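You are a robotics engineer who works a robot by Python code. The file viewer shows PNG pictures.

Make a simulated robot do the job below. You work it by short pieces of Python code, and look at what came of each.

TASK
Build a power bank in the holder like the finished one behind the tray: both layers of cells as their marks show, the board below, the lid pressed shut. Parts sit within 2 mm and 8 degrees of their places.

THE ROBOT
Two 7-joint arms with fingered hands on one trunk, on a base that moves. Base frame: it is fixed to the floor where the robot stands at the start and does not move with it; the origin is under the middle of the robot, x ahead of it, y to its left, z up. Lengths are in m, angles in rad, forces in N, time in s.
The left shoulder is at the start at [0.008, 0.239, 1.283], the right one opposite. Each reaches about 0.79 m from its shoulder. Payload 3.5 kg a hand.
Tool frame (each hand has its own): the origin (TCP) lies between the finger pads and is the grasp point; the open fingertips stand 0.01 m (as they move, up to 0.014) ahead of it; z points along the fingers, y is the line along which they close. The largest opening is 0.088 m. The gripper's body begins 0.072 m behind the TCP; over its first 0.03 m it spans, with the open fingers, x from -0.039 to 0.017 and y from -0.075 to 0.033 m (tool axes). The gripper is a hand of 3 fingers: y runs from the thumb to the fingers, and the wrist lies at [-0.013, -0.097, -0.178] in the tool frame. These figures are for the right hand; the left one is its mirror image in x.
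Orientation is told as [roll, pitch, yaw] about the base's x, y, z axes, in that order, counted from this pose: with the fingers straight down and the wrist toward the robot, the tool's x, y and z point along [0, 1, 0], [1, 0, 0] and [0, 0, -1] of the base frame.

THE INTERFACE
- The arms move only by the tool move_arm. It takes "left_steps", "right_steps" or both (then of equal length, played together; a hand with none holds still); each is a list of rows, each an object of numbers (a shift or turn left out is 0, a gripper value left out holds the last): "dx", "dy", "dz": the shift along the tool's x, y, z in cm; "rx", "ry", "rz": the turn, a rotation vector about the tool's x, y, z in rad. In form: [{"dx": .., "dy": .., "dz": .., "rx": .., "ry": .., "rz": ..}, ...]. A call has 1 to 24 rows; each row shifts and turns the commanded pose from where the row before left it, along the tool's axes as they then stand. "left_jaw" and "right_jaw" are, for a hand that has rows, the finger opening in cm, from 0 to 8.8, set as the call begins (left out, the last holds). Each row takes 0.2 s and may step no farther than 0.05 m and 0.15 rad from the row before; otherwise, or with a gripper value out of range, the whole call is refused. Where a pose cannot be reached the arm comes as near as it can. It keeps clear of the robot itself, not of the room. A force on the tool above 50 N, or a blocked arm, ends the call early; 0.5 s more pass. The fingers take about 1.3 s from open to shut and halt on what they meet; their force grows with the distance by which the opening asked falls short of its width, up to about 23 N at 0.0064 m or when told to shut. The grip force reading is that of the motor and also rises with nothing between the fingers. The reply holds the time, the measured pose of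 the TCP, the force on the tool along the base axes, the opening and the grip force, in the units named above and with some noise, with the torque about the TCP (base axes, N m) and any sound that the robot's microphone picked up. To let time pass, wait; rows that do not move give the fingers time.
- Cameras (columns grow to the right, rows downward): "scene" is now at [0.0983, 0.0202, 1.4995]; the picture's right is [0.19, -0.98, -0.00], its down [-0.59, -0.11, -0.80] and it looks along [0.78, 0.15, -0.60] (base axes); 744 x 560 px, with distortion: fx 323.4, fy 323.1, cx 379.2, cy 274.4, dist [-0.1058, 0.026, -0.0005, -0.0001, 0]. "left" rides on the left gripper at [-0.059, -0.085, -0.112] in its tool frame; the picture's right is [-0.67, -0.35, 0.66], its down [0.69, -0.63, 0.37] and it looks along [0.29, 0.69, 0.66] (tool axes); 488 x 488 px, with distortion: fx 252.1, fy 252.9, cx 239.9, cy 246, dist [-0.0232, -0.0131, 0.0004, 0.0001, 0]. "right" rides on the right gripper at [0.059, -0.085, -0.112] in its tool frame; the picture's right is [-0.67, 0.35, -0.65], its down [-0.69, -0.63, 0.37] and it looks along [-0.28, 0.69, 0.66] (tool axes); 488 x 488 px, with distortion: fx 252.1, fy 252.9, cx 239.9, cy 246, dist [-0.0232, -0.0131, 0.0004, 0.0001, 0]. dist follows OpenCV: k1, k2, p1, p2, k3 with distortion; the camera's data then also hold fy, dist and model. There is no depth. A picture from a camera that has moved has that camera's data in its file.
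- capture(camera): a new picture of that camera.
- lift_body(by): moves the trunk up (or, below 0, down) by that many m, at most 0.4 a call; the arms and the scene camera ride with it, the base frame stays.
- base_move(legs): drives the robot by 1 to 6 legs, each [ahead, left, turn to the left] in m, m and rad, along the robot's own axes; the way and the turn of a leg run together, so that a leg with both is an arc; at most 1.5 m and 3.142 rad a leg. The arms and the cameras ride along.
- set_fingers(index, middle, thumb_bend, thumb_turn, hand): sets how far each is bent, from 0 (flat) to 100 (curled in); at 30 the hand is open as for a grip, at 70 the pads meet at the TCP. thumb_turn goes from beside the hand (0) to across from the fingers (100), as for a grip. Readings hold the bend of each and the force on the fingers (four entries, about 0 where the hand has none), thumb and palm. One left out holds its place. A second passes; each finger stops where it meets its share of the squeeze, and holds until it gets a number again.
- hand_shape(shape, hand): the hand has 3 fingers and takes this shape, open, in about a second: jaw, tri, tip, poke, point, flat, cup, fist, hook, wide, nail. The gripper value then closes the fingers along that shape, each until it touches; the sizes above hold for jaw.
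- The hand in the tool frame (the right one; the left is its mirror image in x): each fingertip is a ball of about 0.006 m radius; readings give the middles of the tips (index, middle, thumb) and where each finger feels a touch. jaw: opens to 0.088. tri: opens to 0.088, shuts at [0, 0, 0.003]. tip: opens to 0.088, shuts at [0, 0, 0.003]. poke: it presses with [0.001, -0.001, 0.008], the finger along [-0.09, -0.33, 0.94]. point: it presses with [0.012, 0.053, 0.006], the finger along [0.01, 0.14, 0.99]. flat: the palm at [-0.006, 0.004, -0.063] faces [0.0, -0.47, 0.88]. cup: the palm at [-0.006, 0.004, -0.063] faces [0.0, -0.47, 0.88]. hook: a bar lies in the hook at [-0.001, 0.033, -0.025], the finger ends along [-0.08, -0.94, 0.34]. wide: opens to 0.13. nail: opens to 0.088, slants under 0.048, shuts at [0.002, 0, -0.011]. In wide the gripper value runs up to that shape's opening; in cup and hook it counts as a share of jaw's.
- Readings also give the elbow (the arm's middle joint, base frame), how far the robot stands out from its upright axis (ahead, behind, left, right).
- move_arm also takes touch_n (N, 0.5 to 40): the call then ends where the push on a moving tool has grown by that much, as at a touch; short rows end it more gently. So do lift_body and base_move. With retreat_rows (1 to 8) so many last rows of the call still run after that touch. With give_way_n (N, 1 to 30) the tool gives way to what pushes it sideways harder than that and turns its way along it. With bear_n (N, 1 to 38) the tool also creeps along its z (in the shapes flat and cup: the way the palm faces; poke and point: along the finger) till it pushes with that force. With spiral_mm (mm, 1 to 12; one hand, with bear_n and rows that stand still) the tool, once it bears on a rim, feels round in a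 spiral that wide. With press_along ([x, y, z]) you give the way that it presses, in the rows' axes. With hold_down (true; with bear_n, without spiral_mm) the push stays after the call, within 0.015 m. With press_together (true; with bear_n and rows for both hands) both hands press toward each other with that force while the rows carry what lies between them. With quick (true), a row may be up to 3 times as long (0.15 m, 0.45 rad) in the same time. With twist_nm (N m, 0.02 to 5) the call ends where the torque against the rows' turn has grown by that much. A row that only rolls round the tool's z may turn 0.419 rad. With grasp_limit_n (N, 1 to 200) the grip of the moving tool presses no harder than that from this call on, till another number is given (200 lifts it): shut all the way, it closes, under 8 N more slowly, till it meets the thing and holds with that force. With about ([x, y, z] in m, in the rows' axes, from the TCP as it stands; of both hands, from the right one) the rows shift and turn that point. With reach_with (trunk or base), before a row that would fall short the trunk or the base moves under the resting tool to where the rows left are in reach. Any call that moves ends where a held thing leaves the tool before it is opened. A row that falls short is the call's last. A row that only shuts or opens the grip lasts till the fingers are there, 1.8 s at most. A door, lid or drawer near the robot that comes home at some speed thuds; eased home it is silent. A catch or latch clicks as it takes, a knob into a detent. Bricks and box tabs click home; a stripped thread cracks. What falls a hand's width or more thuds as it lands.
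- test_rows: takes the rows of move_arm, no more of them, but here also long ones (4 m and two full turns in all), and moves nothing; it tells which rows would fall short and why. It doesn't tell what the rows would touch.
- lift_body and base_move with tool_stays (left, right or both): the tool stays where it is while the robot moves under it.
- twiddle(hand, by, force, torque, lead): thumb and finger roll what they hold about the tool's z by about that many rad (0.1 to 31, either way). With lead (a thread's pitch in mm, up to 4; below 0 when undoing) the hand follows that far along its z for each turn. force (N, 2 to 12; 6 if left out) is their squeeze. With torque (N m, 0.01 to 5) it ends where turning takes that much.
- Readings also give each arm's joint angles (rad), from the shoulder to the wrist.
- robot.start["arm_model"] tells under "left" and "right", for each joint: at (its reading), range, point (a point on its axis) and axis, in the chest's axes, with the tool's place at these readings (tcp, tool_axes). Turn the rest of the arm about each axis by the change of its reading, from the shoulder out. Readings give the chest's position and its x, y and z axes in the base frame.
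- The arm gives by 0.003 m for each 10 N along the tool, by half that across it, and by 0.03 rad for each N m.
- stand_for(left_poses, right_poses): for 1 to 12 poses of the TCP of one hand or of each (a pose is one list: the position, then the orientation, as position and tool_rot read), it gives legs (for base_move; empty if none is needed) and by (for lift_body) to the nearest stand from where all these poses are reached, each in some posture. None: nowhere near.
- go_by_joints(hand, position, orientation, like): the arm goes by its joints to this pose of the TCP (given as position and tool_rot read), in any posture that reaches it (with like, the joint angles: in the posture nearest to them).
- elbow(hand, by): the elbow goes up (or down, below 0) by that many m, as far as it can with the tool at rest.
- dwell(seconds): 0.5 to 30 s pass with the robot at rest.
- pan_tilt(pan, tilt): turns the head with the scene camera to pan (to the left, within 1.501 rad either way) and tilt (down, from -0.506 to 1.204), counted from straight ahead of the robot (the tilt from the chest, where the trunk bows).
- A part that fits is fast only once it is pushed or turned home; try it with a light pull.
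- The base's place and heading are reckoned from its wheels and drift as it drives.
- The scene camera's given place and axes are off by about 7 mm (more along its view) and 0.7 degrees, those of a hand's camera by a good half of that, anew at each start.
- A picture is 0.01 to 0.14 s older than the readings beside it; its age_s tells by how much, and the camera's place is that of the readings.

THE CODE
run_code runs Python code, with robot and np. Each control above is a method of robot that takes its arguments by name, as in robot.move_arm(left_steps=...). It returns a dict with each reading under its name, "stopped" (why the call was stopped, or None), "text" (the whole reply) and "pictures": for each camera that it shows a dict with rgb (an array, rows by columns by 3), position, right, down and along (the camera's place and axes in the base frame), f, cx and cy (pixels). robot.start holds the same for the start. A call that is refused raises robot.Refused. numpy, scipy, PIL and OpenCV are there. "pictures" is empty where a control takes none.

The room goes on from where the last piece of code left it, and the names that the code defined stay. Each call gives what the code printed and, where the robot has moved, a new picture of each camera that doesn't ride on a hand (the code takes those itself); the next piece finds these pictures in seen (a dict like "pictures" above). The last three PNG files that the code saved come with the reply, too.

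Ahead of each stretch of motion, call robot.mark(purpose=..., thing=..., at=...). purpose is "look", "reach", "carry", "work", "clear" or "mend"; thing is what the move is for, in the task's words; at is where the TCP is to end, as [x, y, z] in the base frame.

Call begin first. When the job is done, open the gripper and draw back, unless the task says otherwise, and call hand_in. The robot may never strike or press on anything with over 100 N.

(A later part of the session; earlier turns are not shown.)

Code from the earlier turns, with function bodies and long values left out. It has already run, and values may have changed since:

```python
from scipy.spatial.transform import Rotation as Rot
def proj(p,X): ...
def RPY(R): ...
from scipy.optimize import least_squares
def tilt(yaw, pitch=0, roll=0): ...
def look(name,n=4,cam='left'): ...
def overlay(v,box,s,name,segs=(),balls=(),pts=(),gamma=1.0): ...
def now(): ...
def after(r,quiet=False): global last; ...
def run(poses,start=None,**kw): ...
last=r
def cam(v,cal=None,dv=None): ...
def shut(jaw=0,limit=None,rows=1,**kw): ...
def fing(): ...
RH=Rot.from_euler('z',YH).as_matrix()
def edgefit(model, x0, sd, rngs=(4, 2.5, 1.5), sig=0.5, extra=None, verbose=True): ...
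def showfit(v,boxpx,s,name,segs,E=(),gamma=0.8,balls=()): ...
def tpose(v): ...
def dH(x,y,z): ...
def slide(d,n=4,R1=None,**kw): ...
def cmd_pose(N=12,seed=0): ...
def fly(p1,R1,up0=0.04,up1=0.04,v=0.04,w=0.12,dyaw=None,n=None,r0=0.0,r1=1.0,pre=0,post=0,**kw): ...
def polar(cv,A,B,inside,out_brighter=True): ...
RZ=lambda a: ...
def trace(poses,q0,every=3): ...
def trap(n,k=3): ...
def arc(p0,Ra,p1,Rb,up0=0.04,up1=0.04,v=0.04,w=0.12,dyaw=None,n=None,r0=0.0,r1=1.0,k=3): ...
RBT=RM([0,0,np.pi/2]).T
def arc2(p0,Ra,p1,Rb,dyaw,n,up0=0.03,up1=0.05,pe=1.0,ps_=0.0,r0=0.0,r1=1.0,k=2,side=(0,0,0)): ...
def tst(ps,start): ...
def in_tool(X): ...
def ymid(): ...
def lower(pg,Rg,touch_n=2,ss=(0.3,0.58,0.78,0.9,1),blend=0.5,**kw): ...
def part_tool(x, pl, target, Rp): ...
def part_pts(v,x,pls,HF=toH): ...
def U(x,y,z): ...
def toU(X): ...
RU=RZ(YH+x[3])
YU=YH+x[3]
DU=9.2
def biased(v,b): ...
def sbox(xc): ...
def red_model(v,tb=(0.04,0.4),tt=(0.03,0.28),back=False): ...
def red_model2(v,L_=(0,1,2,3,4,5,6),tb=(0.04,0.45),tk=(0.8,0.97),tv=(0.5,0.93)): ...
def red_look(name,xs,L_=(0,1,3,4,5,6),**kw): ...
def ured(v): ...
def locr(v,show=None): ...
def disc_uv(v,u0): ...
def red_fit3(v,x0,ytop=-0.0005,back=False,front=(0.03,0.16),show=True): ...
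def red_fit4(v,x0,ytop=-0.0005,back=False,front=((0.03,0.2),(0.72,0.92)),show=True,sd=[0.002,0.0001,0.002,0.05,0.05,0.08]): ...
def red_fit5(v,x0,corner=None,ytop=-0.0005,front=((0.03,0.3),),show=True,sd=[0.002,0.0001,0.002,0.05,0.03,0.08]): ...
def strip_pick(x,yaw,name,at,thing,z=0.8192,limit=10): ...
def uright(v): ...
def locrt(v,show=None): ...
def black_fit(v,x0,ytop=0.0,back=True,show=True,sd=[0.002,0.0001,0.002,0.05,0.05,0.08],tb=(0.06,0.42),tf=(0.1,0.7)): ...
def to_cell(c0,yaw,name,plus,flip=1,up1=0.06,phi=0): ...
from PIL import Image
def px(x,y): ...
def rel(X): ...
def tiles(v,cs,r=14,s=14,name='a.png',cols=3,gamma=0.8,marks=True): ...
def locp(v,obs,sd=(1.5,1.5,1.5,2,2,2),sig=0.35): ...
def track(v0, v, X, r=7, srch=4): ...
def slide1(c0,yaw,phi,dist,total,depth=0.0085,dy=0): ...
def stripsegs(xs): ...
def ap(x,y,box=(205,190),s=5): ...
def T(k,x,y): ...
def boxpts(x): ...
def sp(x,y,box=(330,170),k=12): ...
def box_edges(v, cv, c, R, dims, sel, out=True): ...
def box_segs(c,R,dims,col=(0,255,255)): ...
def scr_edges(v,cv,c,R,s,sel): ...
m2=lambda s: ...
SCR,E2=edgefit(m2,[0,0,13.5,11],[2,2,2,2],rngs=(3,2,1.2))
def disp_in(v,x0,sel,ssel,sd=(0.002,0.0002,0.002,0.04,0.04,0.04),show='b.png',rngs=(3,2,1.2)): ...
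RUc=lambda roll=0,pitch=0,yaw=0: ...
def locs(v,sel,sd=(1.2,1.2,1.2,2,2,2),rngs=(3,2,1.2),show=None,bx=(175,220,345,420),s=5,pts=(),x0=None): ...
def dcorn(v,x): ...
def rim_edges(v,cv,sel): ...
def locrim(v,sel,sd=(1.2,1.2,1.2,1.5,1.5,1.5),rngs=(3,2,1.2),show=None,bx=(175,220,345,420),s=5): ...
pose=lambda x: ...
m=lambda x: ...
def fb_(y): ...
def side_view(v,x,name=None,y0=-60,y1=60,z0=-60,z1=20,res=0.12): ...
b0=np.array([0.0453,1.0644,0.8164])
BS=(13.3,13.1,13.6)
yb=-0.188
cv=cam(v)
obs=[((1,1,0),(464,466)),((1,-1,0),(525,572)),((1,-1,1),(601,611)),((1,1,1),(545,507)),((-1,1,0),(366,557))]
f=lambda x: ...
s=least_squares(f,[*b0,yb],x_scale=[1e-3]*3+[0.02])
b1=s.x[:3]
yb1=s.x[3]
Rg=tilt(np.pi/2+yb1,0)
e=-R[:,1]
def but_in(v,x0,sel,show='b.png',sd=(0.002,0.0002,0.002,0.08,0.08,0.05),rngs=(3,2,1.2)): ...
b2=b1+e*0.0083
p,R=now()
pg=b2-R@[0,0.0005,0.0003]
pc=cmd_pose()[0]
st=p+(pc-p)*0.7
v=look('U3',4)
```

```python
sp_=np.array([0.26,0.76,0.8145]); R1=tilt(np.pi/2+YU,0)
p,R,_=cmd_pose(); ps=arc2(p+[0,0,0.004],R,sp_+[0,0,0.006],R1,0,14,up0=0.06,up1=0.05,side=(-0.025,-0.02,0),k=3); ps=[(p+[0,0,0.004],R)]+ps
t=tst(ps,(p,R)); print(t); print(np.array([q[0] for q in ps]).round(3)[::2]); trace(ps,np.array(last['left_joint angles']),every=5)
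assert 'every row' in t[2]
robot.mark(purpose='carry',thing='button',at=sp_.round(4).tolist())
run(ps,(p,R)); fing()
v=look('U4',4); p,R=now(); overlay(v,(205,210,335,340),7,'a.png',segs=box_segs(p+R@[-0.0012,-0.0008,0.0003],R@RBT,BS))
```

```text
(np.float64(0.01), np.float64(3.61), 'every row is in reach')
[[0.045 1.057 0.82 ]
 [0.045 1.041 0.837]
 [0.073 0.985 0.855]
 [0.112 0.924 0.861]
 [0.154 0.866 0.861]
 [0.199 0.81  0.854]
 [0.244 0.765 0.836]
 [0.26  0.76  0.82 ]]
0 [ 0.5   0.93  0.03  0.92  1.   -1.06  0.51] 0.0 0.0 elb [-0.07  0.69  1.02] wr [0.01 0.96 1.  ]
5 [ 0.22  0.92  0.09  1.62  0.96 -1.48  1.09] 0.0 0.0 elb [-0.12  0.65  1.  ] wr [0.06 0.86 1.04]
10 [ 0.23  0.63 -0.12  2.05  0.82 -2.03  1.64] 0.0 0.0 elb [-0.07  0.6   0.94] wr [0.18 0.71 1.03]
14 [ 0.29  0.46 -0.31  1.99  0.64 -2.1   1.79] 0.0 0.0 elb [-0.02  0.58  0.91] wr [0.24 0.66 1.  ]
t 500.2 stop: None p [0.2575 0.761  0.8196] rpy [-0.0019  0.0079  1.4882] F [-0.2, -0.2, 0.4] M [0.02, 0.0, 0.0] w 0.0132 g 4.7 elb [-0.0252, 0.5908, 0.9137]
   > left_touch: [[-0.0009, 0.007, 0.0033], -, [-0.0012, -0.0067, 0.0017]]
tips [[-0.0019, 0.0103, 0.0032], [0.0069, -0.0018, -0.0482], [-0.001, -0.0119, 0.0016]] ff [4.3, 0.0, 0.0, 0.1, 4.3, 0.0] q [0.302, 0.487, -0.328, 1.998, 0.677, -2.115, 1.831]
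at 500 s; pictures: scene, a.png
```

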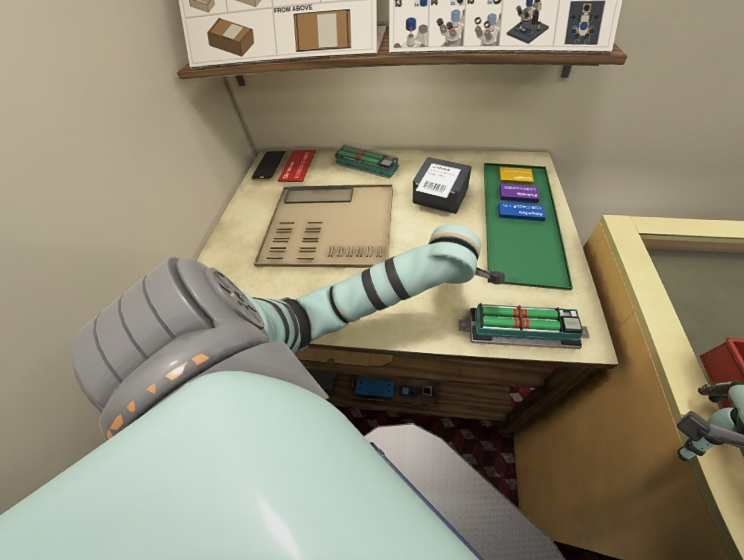

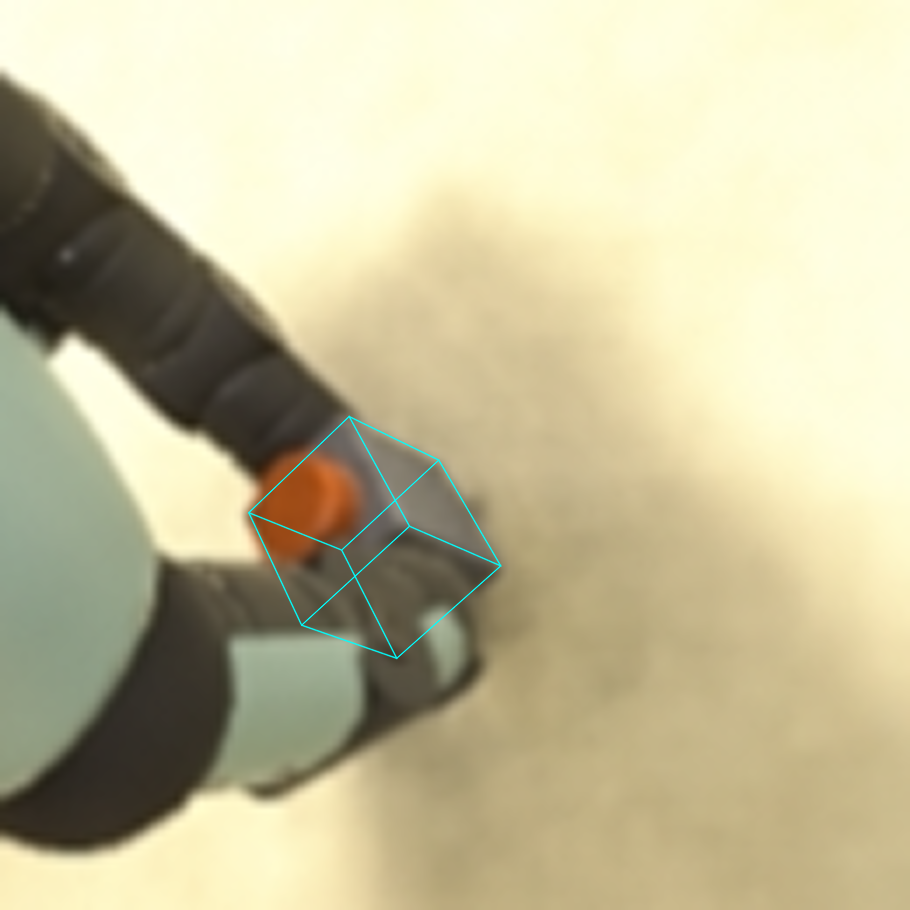

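```python
p,R=now()
run([(p+[0,0,-d],R) for d in(0.003,0.005,0.0065,0.0075)],(p,R),touch_n=2); fing()
p,R=now(); bb=p+R@[-0.0012,-0.0008,0.0003]; print(bb)
v=look('U5',4); overlay(v,(205,210,335,340),7,'a.png',segs=box_segs(bb,R@RBT,BS))
rows=[dict(dz=-0.05)]+[dict(rz=float(np.pi/2*w)) for w in np.diff(np.r_[0,trap(5,1)])]
print(rows, RPY(R@Rot.from_rotvec([0,0,np.pi/2]).as_matrix())); print(robot.test_rows(left_steps=rows)['text'][:300])
```

```text
t 501.4 stop: None p [0.257  0.7606 0.8129] rpy [-0.0006  0.009   1.4877] F [-0.1, -0.1, 0.0] M [0.0, 0.01, -0.05] w 0.0112 g 5.0 elb [-0.0242, 0.5888, 0.9142]
   > left_touch: [[-0.0012, 0.0051, 0.0031], -, [-0.0009, -0.0082, 0.0021]]
tips [[-0.0019, 0.0103, 0.0032], [0.0069, -0.0018, -0.0482], [-0.001, -0.0119, 0.0016]] ff [4.1, 0.0, 0.1, 0.0, 4.2, 0.0] q [0.297, 0.492, -0.34, 1.984, 0.66, -2.087, 1.827]
[0.2581 0.7597 0.8126]
[{'dz': -0.05}, {'rz': 0.19634954084936207}, {'rz': 0.39269908169872414}, {'rz': 0.39269908169872414}, {'rz': 0.39269908169872414}, {'rz': 0.19634954084936207}] [-0.009  -0.0006 -0.0831]
every row is in reach
left fingertips at the last pose, as now bent (base frame): [[0.269, 0.758, 0.812], [0.258, 0.767, 0.863], [0.248, 0.76, 0.813]]
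at 501 s; pictures: scene, a.png
```

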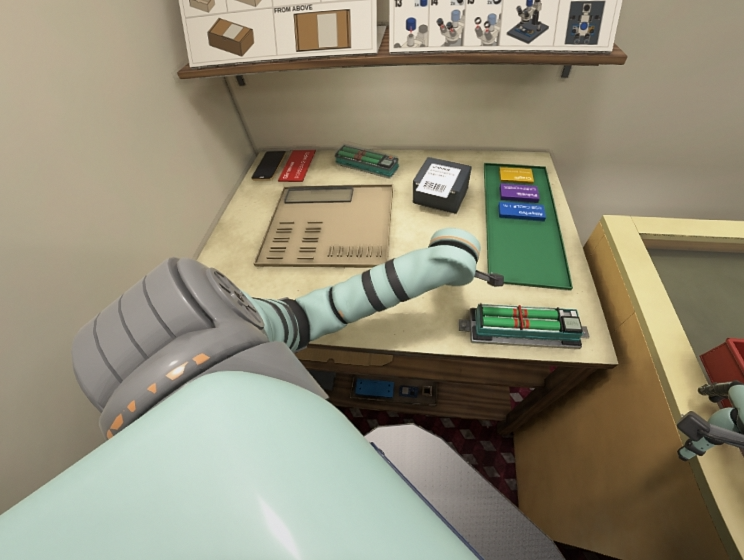

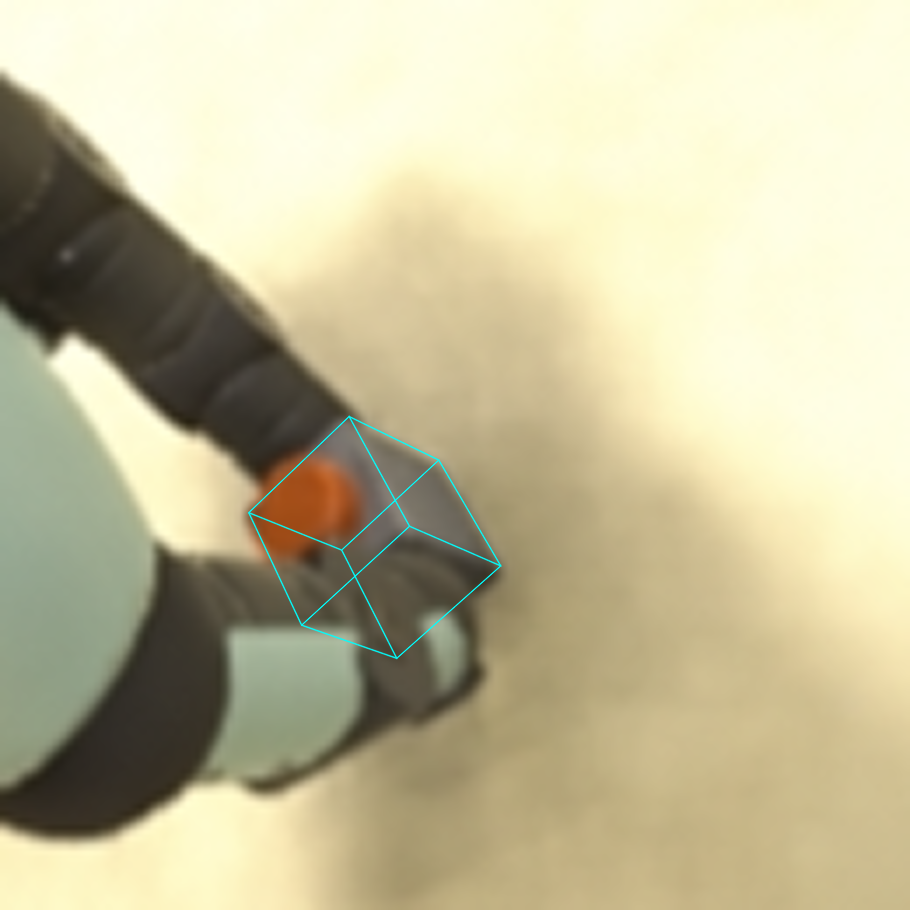

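```python
p,R=now()
run([(p+[0,0,-d],R) for d in(0.0012,0.0024,0.0034)],(p,R),touch_n=1.8); fing()
p,R=now(); print((cmd_pose()[0]-p)*1000)
v=look('U5',4); overlay(v,(205,210,335,340),7,'a.png',segs=box_segs(p+R@[-0.0012,-0.0008,0.0003],R@RBT,BS))
```

```text
t 502.5 stop: stopped in row 3 (left hand): the force on the tool changed by as much as was asked; the commanded pose now lies on the row's line, as far along as the tool got p [0.2574 0.7603 0.8127] rpy [-0.0008  0.0092  1.4876] F [-0.2, 0.0, -0.3] M [-0.01, -0.02, -0.03] w 0.0113 g 5.2 elb [-0.0242, 0.5888, 0.9142]
   > left_touch: [[-0.0015, 0.0069, 0.0033], -, [-0.001, -0.0076, 0.0021]]
   > stopped in row 3 (left hand): the force on the tool changed by as much as was asked; the commanded pose now lies on the row's line, as far along as the tool got
tips [[-0.0019, 0.0103, 0.0032], [0.0069, -0.0018, -0.0482], [-0.001, -0.0119, 0.0016]] ff [4.4, 0.1, 0.1, 0.0, 4.2, 0.0] q [0.297, 0.49, -0.34, 1.984, 0.658, -2.086, 1.827]
[ 1.7243 -0.688   0.6023]
at 502 s; pictures: scene, a.png
```

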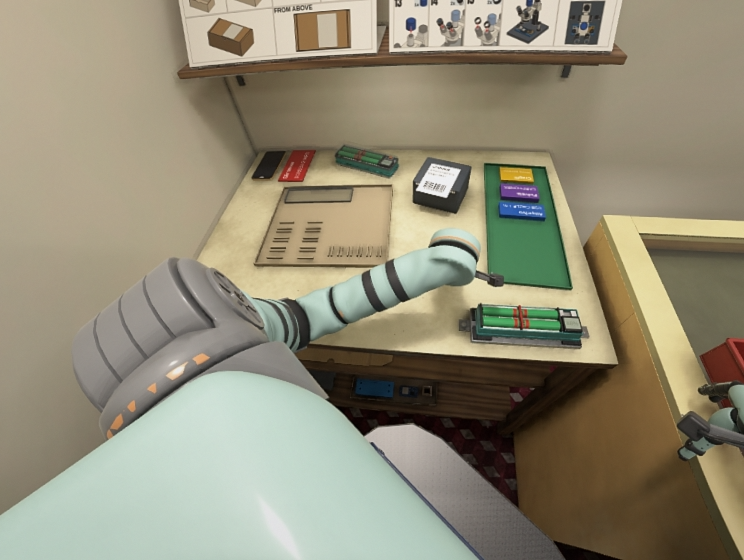

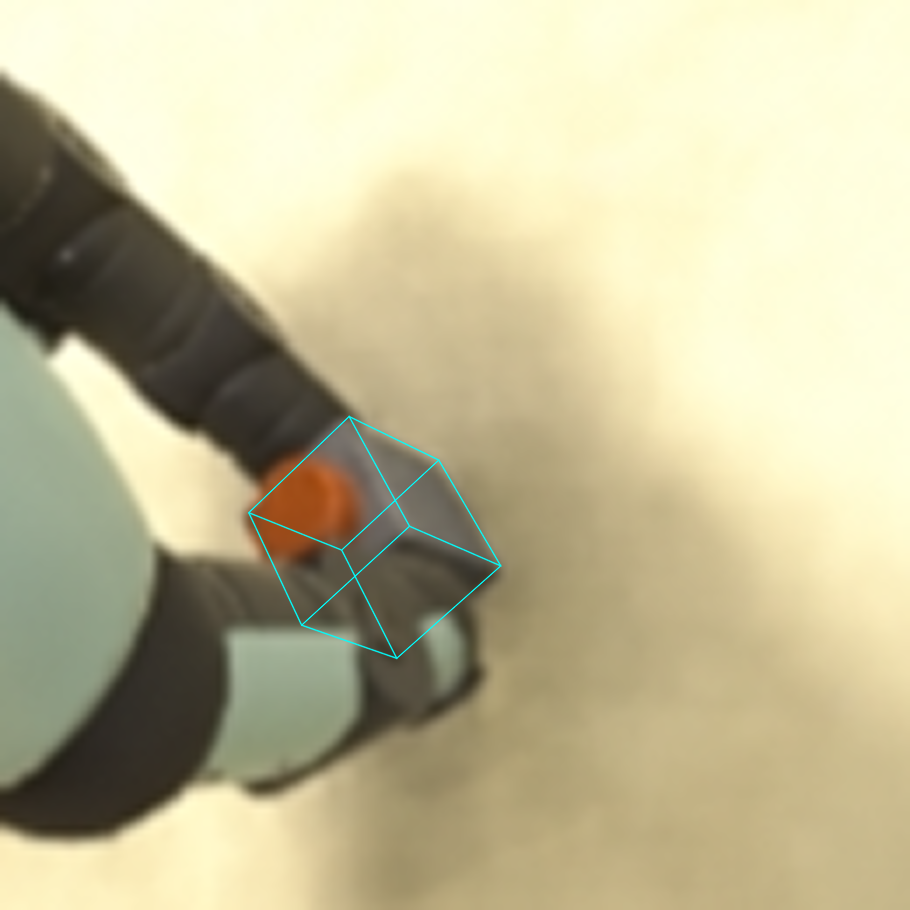

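```python
p,R=now(); bb=p+R@[-0.0012,-0.0008,0.0003]; bb[2]=0.8123; Rb=R@RBT
robot.mark(purpose='reach',thing='button',at=bb.round(4).tolist())
rows=[dict(dz=-0.03),dict(dz=-0.03),dict(dz=0)]+[dict(rz=float(np.pi/2*w)) for w in np.diff(np.r_[0,trap(6,1)])]
after(robot.move_arm(left_steps=rows,left_jaw=3.0)); fing()
v=look('U6',5); print(in_tool(bb),(cmd_pose()[0]-now()[0])*1000)
overlay(v,(225,230,305,310),12,'a.png',segs=box_segs(bb,Rb,BS),gamma=0.7)
```

```text
t 505.8 stop: None p [0.2589 0.7607 0.812 ] rpy [-0.0027  0.0009 -0.0885] F [0.7, 0.0, -0.1] M [-0.01, 0.03, -0.02] w 0.0293 g 0.0 elb [-0.1072, 0.6872, 1.043]
tips [[0.0005, 0.021, 0.0019], [0.0068, -0.0033, -0.0399], [-0.0002, -0.0209, 0.0034]] ff [0.0, 0.0, 0.1, 0.0, 0.0, 0.1] q [0.44, 1.098, -0.59, 1.782, 1.614, -0.981, -0.183]
[-1.34 -0.28 -0.29] [ 0.4671 -1.1257  1.7388]
at 506 s; pictures: scene, a.png
```

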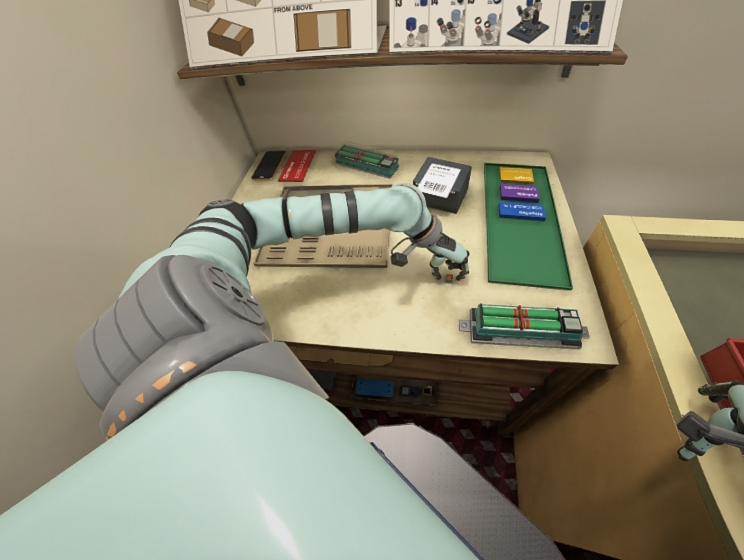

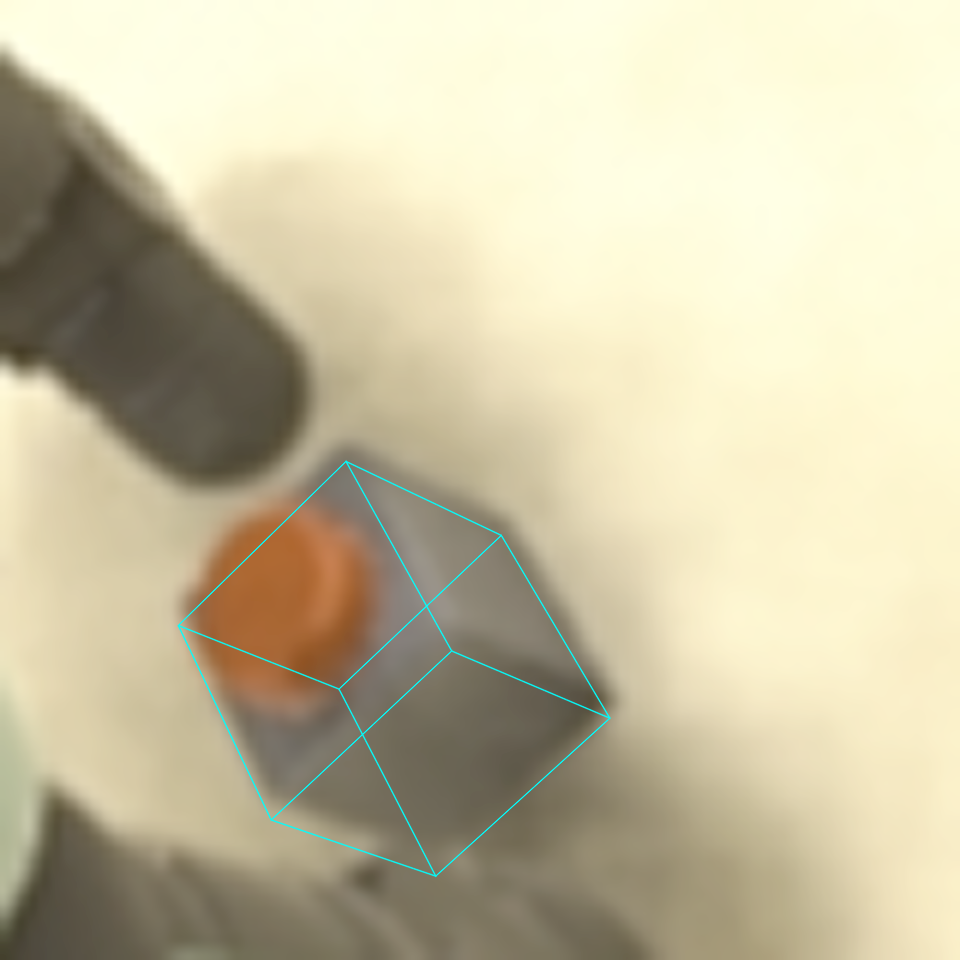

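```python
p,R=tpose(v); cv=cam(v); pose=lambda x:(p+R@x[:3],R@Rot.from_rotvec(x[3:6]).as_matrix()@RBT)
SELB=[('back',0.65,0.92),('vbr',0.15,0.85),('rb',0.15,0.85),('fb',0.25,0.85),('vfl',0.15,0.7),('left',0.1,0.45)]
m=lambda x:box_edges(v,cv,*pose(x),np.array(BS)+x[6:9],SELB)
xb_,E=edgefit(m,[-0.0013,0.0005,-0.0003,0,0,0,0,0,0],[0.002,0.002,0.00005,0.003,0.003,0.05,0.3,0.3,0.3],rngs=(2.5,1.5,1.2))
BSm=np.array(BS)+xb_[6:9]; print(BSm)
OC=(1,-0.3,-0.7)
def cap_edges(v,cv,c,R,cp,angs):
    out=[]; P=lambda t,z:c+R@np.array([cp[0]*np.cos(t),cp[0]*np.sin(t),z])*1e-3
    for a,top in angs:
        A,B=P(np.radians(a-12),cp[1]*top),P(np.radians(a+12),cp[1]*top); out.append((v,cv,A,B,0.1,0.9,polar(cv,A,B,c+R@[0,0,cp[1]*top*1e-3],False),OC))
    return out
ANG=[(a,1) for a in range(70,200,24)]+[(a,0) for a in(-100,-76,-52,-28,-4,20)]
m2=lambda cp:cap_edges(v,cv,*pose(xb_),cp,ANG)
CAP,E2=edgefit(m2,[4.7,2.5],[1,1],rngs=(2,1.2))
showfit(v,np.array((225,230,305,310)),12,'a.png',box_segs(*pose(xb_),BSm)+[(e[2],e[3],(255,0,255)) for e in m2(CAP)],E+E2,gamma=0.7)
```

```text
fit [-0.0019  0.0007 -0.0003  0.     -0.0004  0.      0.0985  0.1626  0.7472] sd [0.0001 0.0002 0.0001 0.003  0.003  0.0228 0.1703 0.2264 0.3947] rms 0.17 [3, 7, 8, 5, 5, 4]
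[13.3985 13.2626 14.3472]
fit [4.3541 3.7003] sd [0.1225 0.2182] rms 0.27 [2, 2, 2, 2, 2, 2, 2, 2, 2, 2, 2, 2]
at 506 s; pictures: a.png
```

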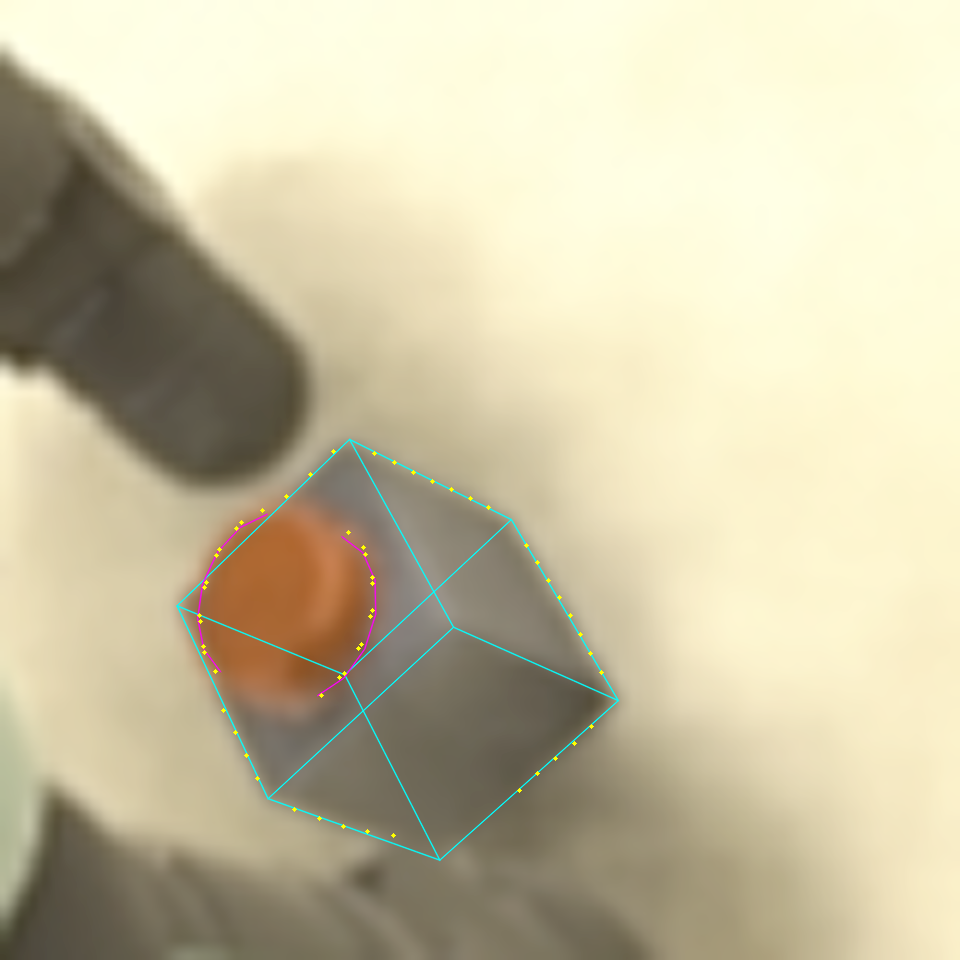

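```python
after(robot.move_arm(left_steps=[dict(dx=-0.07,dy=0.08,dz=0.0),dict(dx=0),dict(dx=0)],left_jaw=0,grasp_limit_n=5)); fing()
robot.mark(purpose='carry',thing='button',at=U(91.4,17,22).round(4).tolist())
slide([0,0,0.012],n=2); fing()
BSm=np.array([13.3,13.2,14.1])
def but_in(v,x0,sel,angs,show='b.png',sd=(0.002,0.00005,0.002,0.06,0.08,0.04),rngs=(2.5,1.5,1.2)):
    p,R=tpose(v); cv=cam(v); pose=lambda x:(p+R@x[:3],R@Rot.from_rotvec(x[3:6]).as_matrix()@RBT)
    m=lambda x:box_edges(v,cv,*pose(x),BSm,sel)+cap_edges(v,cv,*pose(x),CAP,angs)
    x,E=edgefit(m,x0,sd,rngs=rngs,verbose=False); print('button in tool',(x[:3]*1000).round(2),x[3:].round(3),[len(e) for e in E])
    if show: showfit(v,np.array((225,230,305,310)),12,show,box_segs(*pose(x),BSm)+[(e[2],e[3],(255,0,255)) for e in m(x)[len(sel):]],E,gamma=0.7)
    return x
v=look('U7',5); AN2=[(a,1) for a in range(70,170,24)]+[(a,0) for a in(-52,-28,-4,20)]
xi=but_in(v,[-0.001,ymid(),-0.0003,0,0,0],[('vbr',0.15,0.85),('rb',0.15,0.85)],AN2); print(ymid())
```

```text
t 506.8 stop: None p [0.2603 0.7596 0.8133] rpy [-0.0026 -0.0005 -0.0866] F [-0.3, -0.8, 0.9] M [0.01, 0.01, 0.01] w 0.0055 g 4.4 elb [-0.1072, 0.6872, 1.043]
   > left_mean force: [0.15, 0.19, -0.18]
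   > left_touch: [[0.0, 0.007, 0.0036], -, [-0.0004, -0.0074, 0.0027]]
tips [[-0.0008, 0.0111, 0.0045], [0.0068, -0.0033, -0.0399], [0.0004, -0.0123, 0.0032]] ff [2.1, 0.0, 0.0, 0.1, 2.0, 0.0] q [0.442, 1.096, -0.592, 1.784, 1.611, -0.983, -0.175]
t 507.7 stop: None p [0.2592 0.7617 0.8237] rpy [-0.0019  0.001  -0.0855] F [0.2, -0.3, -0.2] M [-0.02, 0.03, 0.01] w 0.012 g 5.2 elb [-0.1066, 0.6918, 1.0501]
   > left_touch: [[-0.0001, 0.0071, 0.0029], -, [0.0001, -0.0068, 0.0021]]
tips [[-0.0004, 0.01, 0.0029], [0.0072, -0.0037, -0.0464], [-0.0002, -0.0117, 0.002]] ff [4.7, 0.0, 0.1, 0.1, 4.7, 0.0] q [0.45, 1.121, -0.585, 1.81, 1.625, -0.995, -0.15]
button in tool [-0.97  0.15 -0.27] [ 0.063  0.002 -0.007] [7, 7, 2, 2, 2, 2, 2, 2, 2, 2, 2]
0.0001500000000000004
at 508 s; pictures: scene, b.png
```

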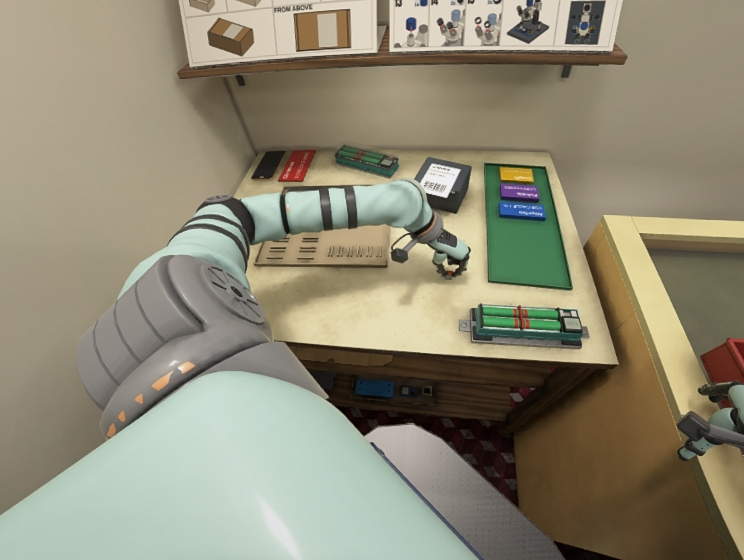

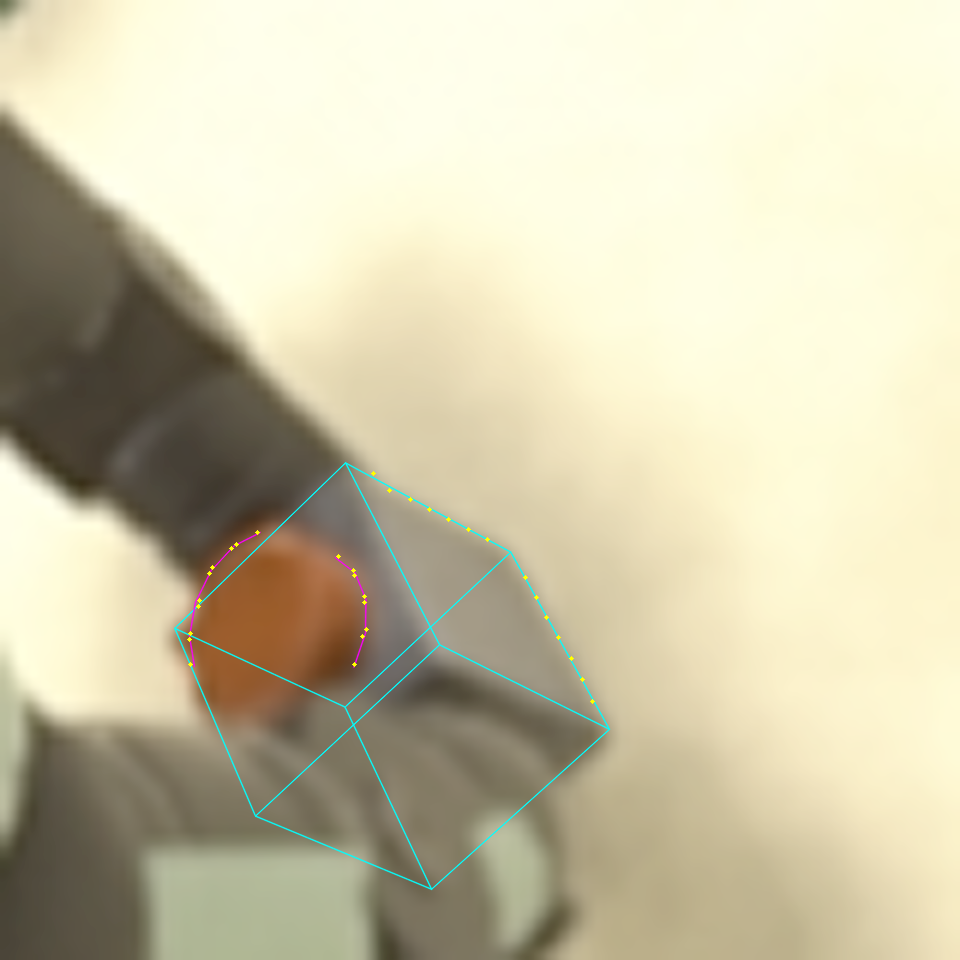

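```python
xi[:3]+=np.array([0.059,0.085,0.112])/0.085*-0.0003
RB=lambda roll=0,pitch=0,yaw=0:RUc(roll,pitch,yaw)@RZ(-np.pi/2)
pt,Rt=part_tool(xi,(0,0,-BSm[2]),U(92.4,16.4,13.5),RB()); print(RPY(Rt))
p,R,_=cmd_pose(); ps=arc(p,R,pt+[0,0,0.007],Rt,0.06,0.035,0.03); t=tst(ps,(p,R)); print(len(ps),t); trace(ps,np.array(last['left_joint angles']),every=4)
print([toU(q[0]).round(0).tolist() for q in ps[-7:]])
assert 'every row' in t[2]
fly(pt,Rt,up0=0.06,up1=0.035,v=0.03,post=0.007); fing()
v=look('U8',5)
overlay(v,(185,190,385,390),5,'a.png',segs=stripsegs((70.6,))+box_segs(U(17.4,0,DU),RU,(185.1,52.3,0.01))+box_segs(U(91.4,-8.6,16),RU,(31.2,29.8,0.01),(255,0,255)),gamma=0.6)
```

```text
[-0.0022 -0.063  -0.0898]
12 (np.float64(0.007), np.float64(2.9), 'every row is in reach')
0 [ 0.46  1.13 -0.58  1.82  1.63 -1.   -0.14] 0.0 0.0 elb [-0.1   0.69  1.05] wr [0.17 0.78 1.01]
4 [ 0.65  1.02 -0.66  1.88  1.53 -1.12  0.16] 0.0 0.0 elb [-0.05  0.71  1.05] wr [0.23 0.74 1.05]
8 [ 0.84  0.74 -0.77  1.76  1.35 -1.21  0.38] 0.0 0.0 elb [0.05 0.7  1.03] wr [0.33 0.69 1.06]
11 [ 0.87  0.62 -0.81  1.66  1.27 -1.18  0.37] 0.0 0.0 elb [0.08 0.69 1.01] wr [0.36 0.68 1.04]
[[-22.0, 64.0, 49.0], [5.0, 54.0, 52.0], [31.0, 43.0, 52.0], [58.0, 32.0, 51.0], [78.0, 24.0, 47.0], [90.0, 19.0, 40.0], [93.0, 18.0, 34.0]]
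t 510.7 stop: None p [0.4694 0.6548 0.859 ] rpy [-0.0031 -0.0629 -0.0861] F [1.0, 0.6, 0.2] M [0.0, 0.0, 0.0] w 0.0121 g 4.9 elb [0.0745, 0.69, 1.0139]
   > left_touch: [[-0.0007, 0.0066, 0.003], -, [0.0003, -0.0065, 0.0024]]
tips [[-0.0004, 0.01, 0.0029], [0.0072, -0.0023, -0.047], [-0.0002, -0.0117, 0.002]] ff [4.7, 0.0, 0.0, 0.1, 4.7, 0.1] q [0.871, 0.621, -0.82, 1.655, 1.253, -1.164, 0.38]
at 511 s; pictures: scene, a.png
```

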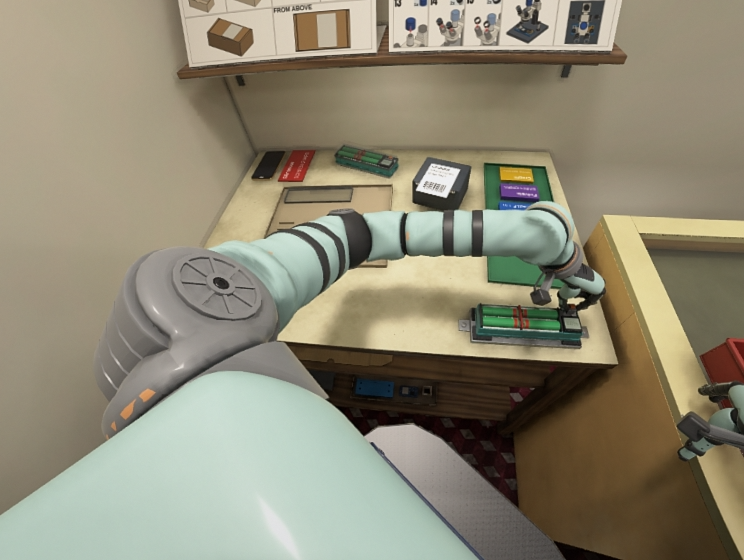

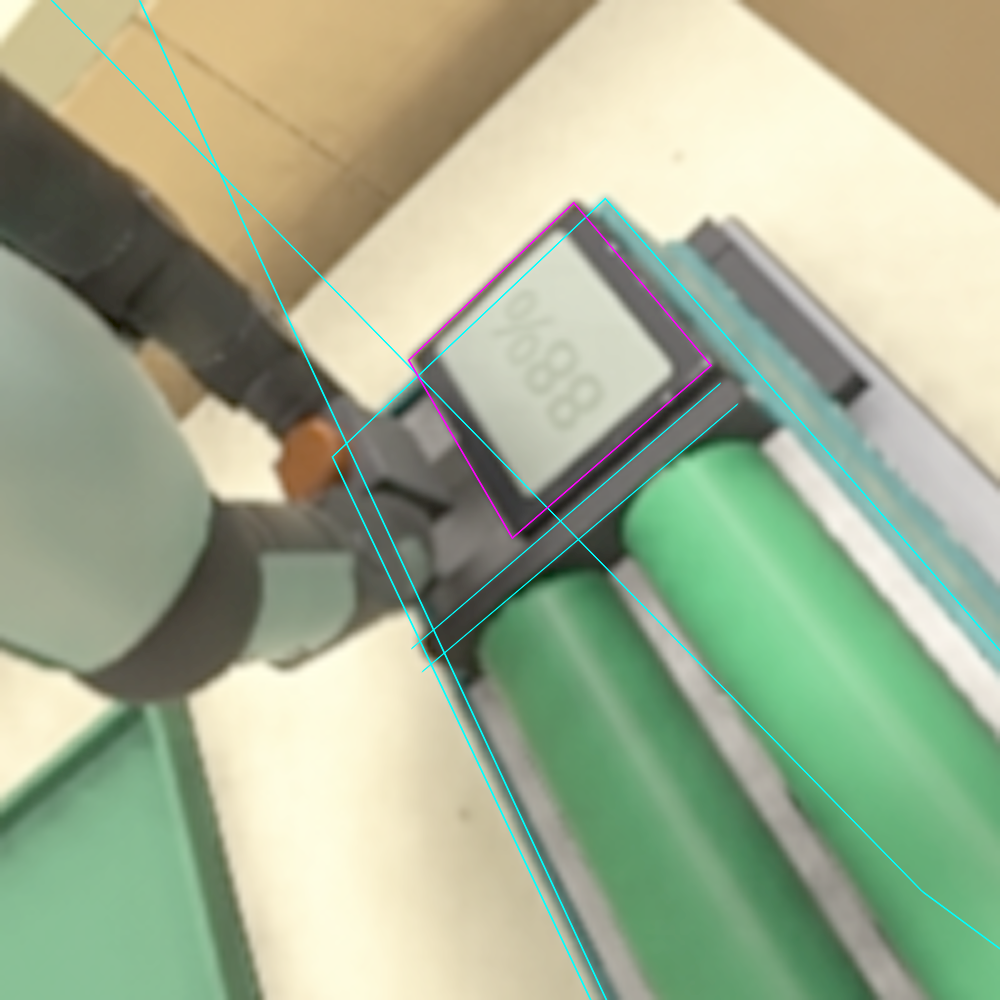

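```python
cD,RD=U(91.43,-8.59,16.0),RUc(0,0,0.004)
def locd(v,sd=(1.2,1.2,1.0,1.5,1.5,1.5),show=None):
    def m(x):
        cv=cam(v,dv=x); A,B=U(0,26.15,DU),U(109.95,26.15,DU)
        return scr_edges(v,cv,cD,RD,SCR,[('back',0.1,0.9),('right',0.1,0.9),('front',0.1,0.9),('left',0.1,0.9)])+[(v,cv,A,B,0.2,0.55,polar(cv,A,B,U(50,20,DU),True))]
    x,E=edgefit(m,np.zeros(6),np.array(sd)*1e-3,rngs=(3,2,1.2),verbose=False,sig=0.8); v['dv']=x
    print('dv',(x[:3]@RH*1000).round(2),(x[3:]*1000).round(1),[len(e) for e in E])
    if show: showfit(v,np.array((215,215,345,385)),6,show,[(e[2],e[3]) for e in m(x)],E,gamma=0.6)
def bcorn(v,x): print('foot corners\n',part_pts(v,x,[(a*BSm[0]/2,b*BSm[1]/2,-BSm[2]) for a,b in((1,-1),(1,1),(-1,1),(-1,-1))],toU).round(2))
def pocket_segs(z=5.8): return [(U(a,9.5,z),U(a,24.05,z),(255,255,0)) for a in(84.0,98.9)]+[(U(75,9.5,z),U(107.85,9.5,z),(255,255,0)),(U(75,24.05,DU),U(107.85,24.05,DU),(0,255,0)),(U(107.85,0,DU),U(107.85,24.05,DU),(0,255,0))]
locd(v,show='a.png')
xi=but_in(v,xi,[('vbr',0.15,0.6)],AN2,sd=(0.001,0.00005,0.001,0.03,0.03,0.02),show=None); bcorn(v,xi)
p,R=tpose(v); pose=(p+R@xi[:3],R@Rot.from_rotvec(xi[3:6]).as_matrix()@RBT)
im1=overlay(v,(232,250,302,330),8,None,gamma=0.5); im2=overlay(v,(232,250,302,330),8,None,gamma=0.5,segs=box_segs(*pose,BSm)+pocket_segs())
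Image.fromarray(np.hstack([im1,im2])).save('b.png'); print((cmd_pose()[0]-now()[0])@RH*1000)
```

```text
dv [-0.49  0.83 -0.12] [ 0.4  0.6 -0.8] [18, 18, 19, 20, 53]
button in tool [-1.04 -0.15 -0.57] [ 0.085 -0.01  -0.008] [3, 2, 2, 2, 2, 2, 2, 2, 2, 2]
foot corners
 [[85.78 12.31 13.56]
 [98.98 12.35 13.26]
 [98.93 25.65 13.08]
 [85.73 25.61 13.38]]
[-0.8521 -1.5664  0.7766]
at 511 s; pictures: scene, a.png, b.png
```

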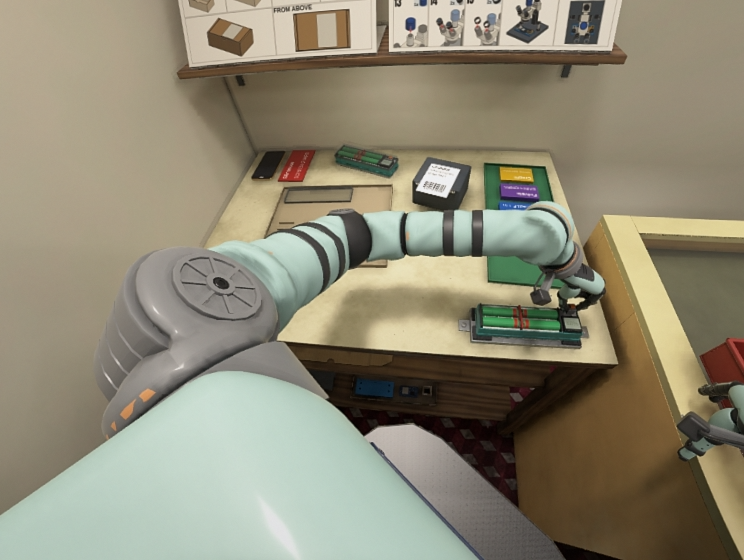

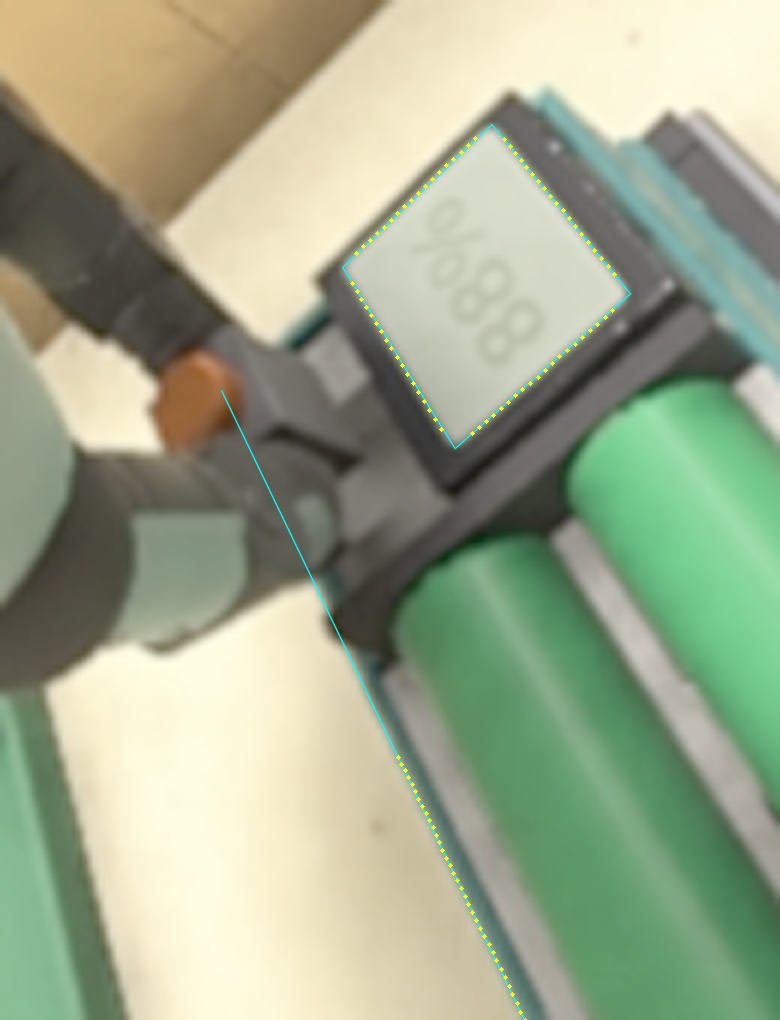

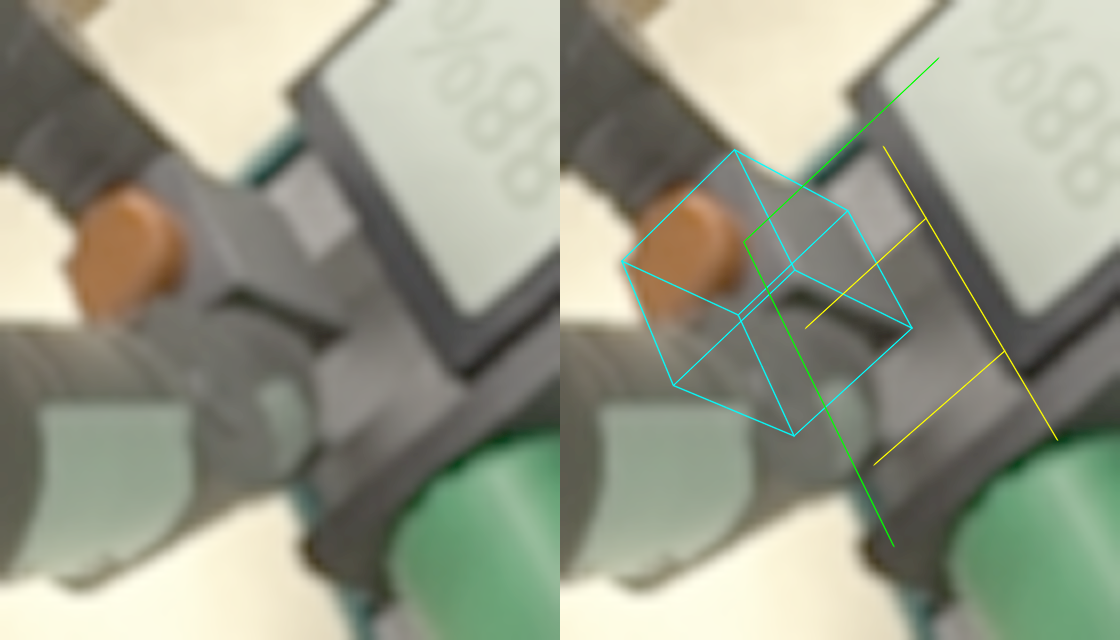

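```python
off=(cmd_pose()[0]-now()[0])@RH*1000
p,R=tpose(v); st=(p+dH(*(0.3*off)),R)
W=[(91.5,16.4,12.4),(91.45,16.1,10.4),(91.45,16.2,8.7),(91.45,16.5,7.4)]
run([part_tool(xi,(0,0,-BSm[2]),U(*w),RB()) for w in W],st,touch_n=2.0); fing()
v=look('U9',5); locd(v)
xi=but_in(v,xi,[('vbr',0.15,0.6)],AN2,sd=(0.001,0.00005,0.001,0.03,0.03,0.02),show=None); bcorn(v,xi)
def bshow(v,xi):
    p,R=tpose(v); pose=(p+R@xi[:3],R@Rot.from_rotvec(xi[3:6]).as_matrix()@RBT)
    im1=overlay(v,(232,250,302,330),8,None,gamma=0.5); im2=overlay(v,(232,250,302,330),8,None,gamma=0.5,segs=box_segs(*pose,BSm)+pocket_segs())
    Image.fromarray(np.hstack([im1,im2])).save('b.png')
bshow(v,xi); print((cmd_pose()[0]-now()[0])@RH*1000)
```

```text
t 511.7 stop: None p [0.4659 0.6525 0.853 ] rpy [ 0.004  -0.0832 -0.0948] F [0.1, 0.6, 1.2] M [-0.01, 0.0, 0.02] w 0.0122 g 4.9 elb [0.0707, 0.6886, 1.0048]
   > left_touch: [[-0.0006, 0.007, 0.0032], -, [-0.0001, -0.0088, 0.0018]]
tips [[-0.0007, 0.0108, 0.0028], [0.0072, -0.0023, -0.047], [-0.0002, -0.0117, 0.002]] ff [5.0, 0.0, 0.1, 0.0, 6.0, 0.1] q [0.843, 0.623, -0.819, 1.67, 1.22, -1.129, 0.358]
dv [0.42 0.91 0.61] [ 0.4  0.5 -0.7] [18, 18, 18, 20, 52]
button in tool [-1.18 -0.14 -1.26] [ 0.256 -0.063 -0.012] [4, 2, 2, 2, 2, 2, 2, 2, 2, 2]
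foot corners
 [[81.33  9.08 10.43]
 [94.33  8.98  8.15]
 [94.29 22.26  7.38]
 [81.29 22.35  9.66]]
[ 1.5556 -0.9338  0.6258]
at 512 s; pictures: scene, b.png
```

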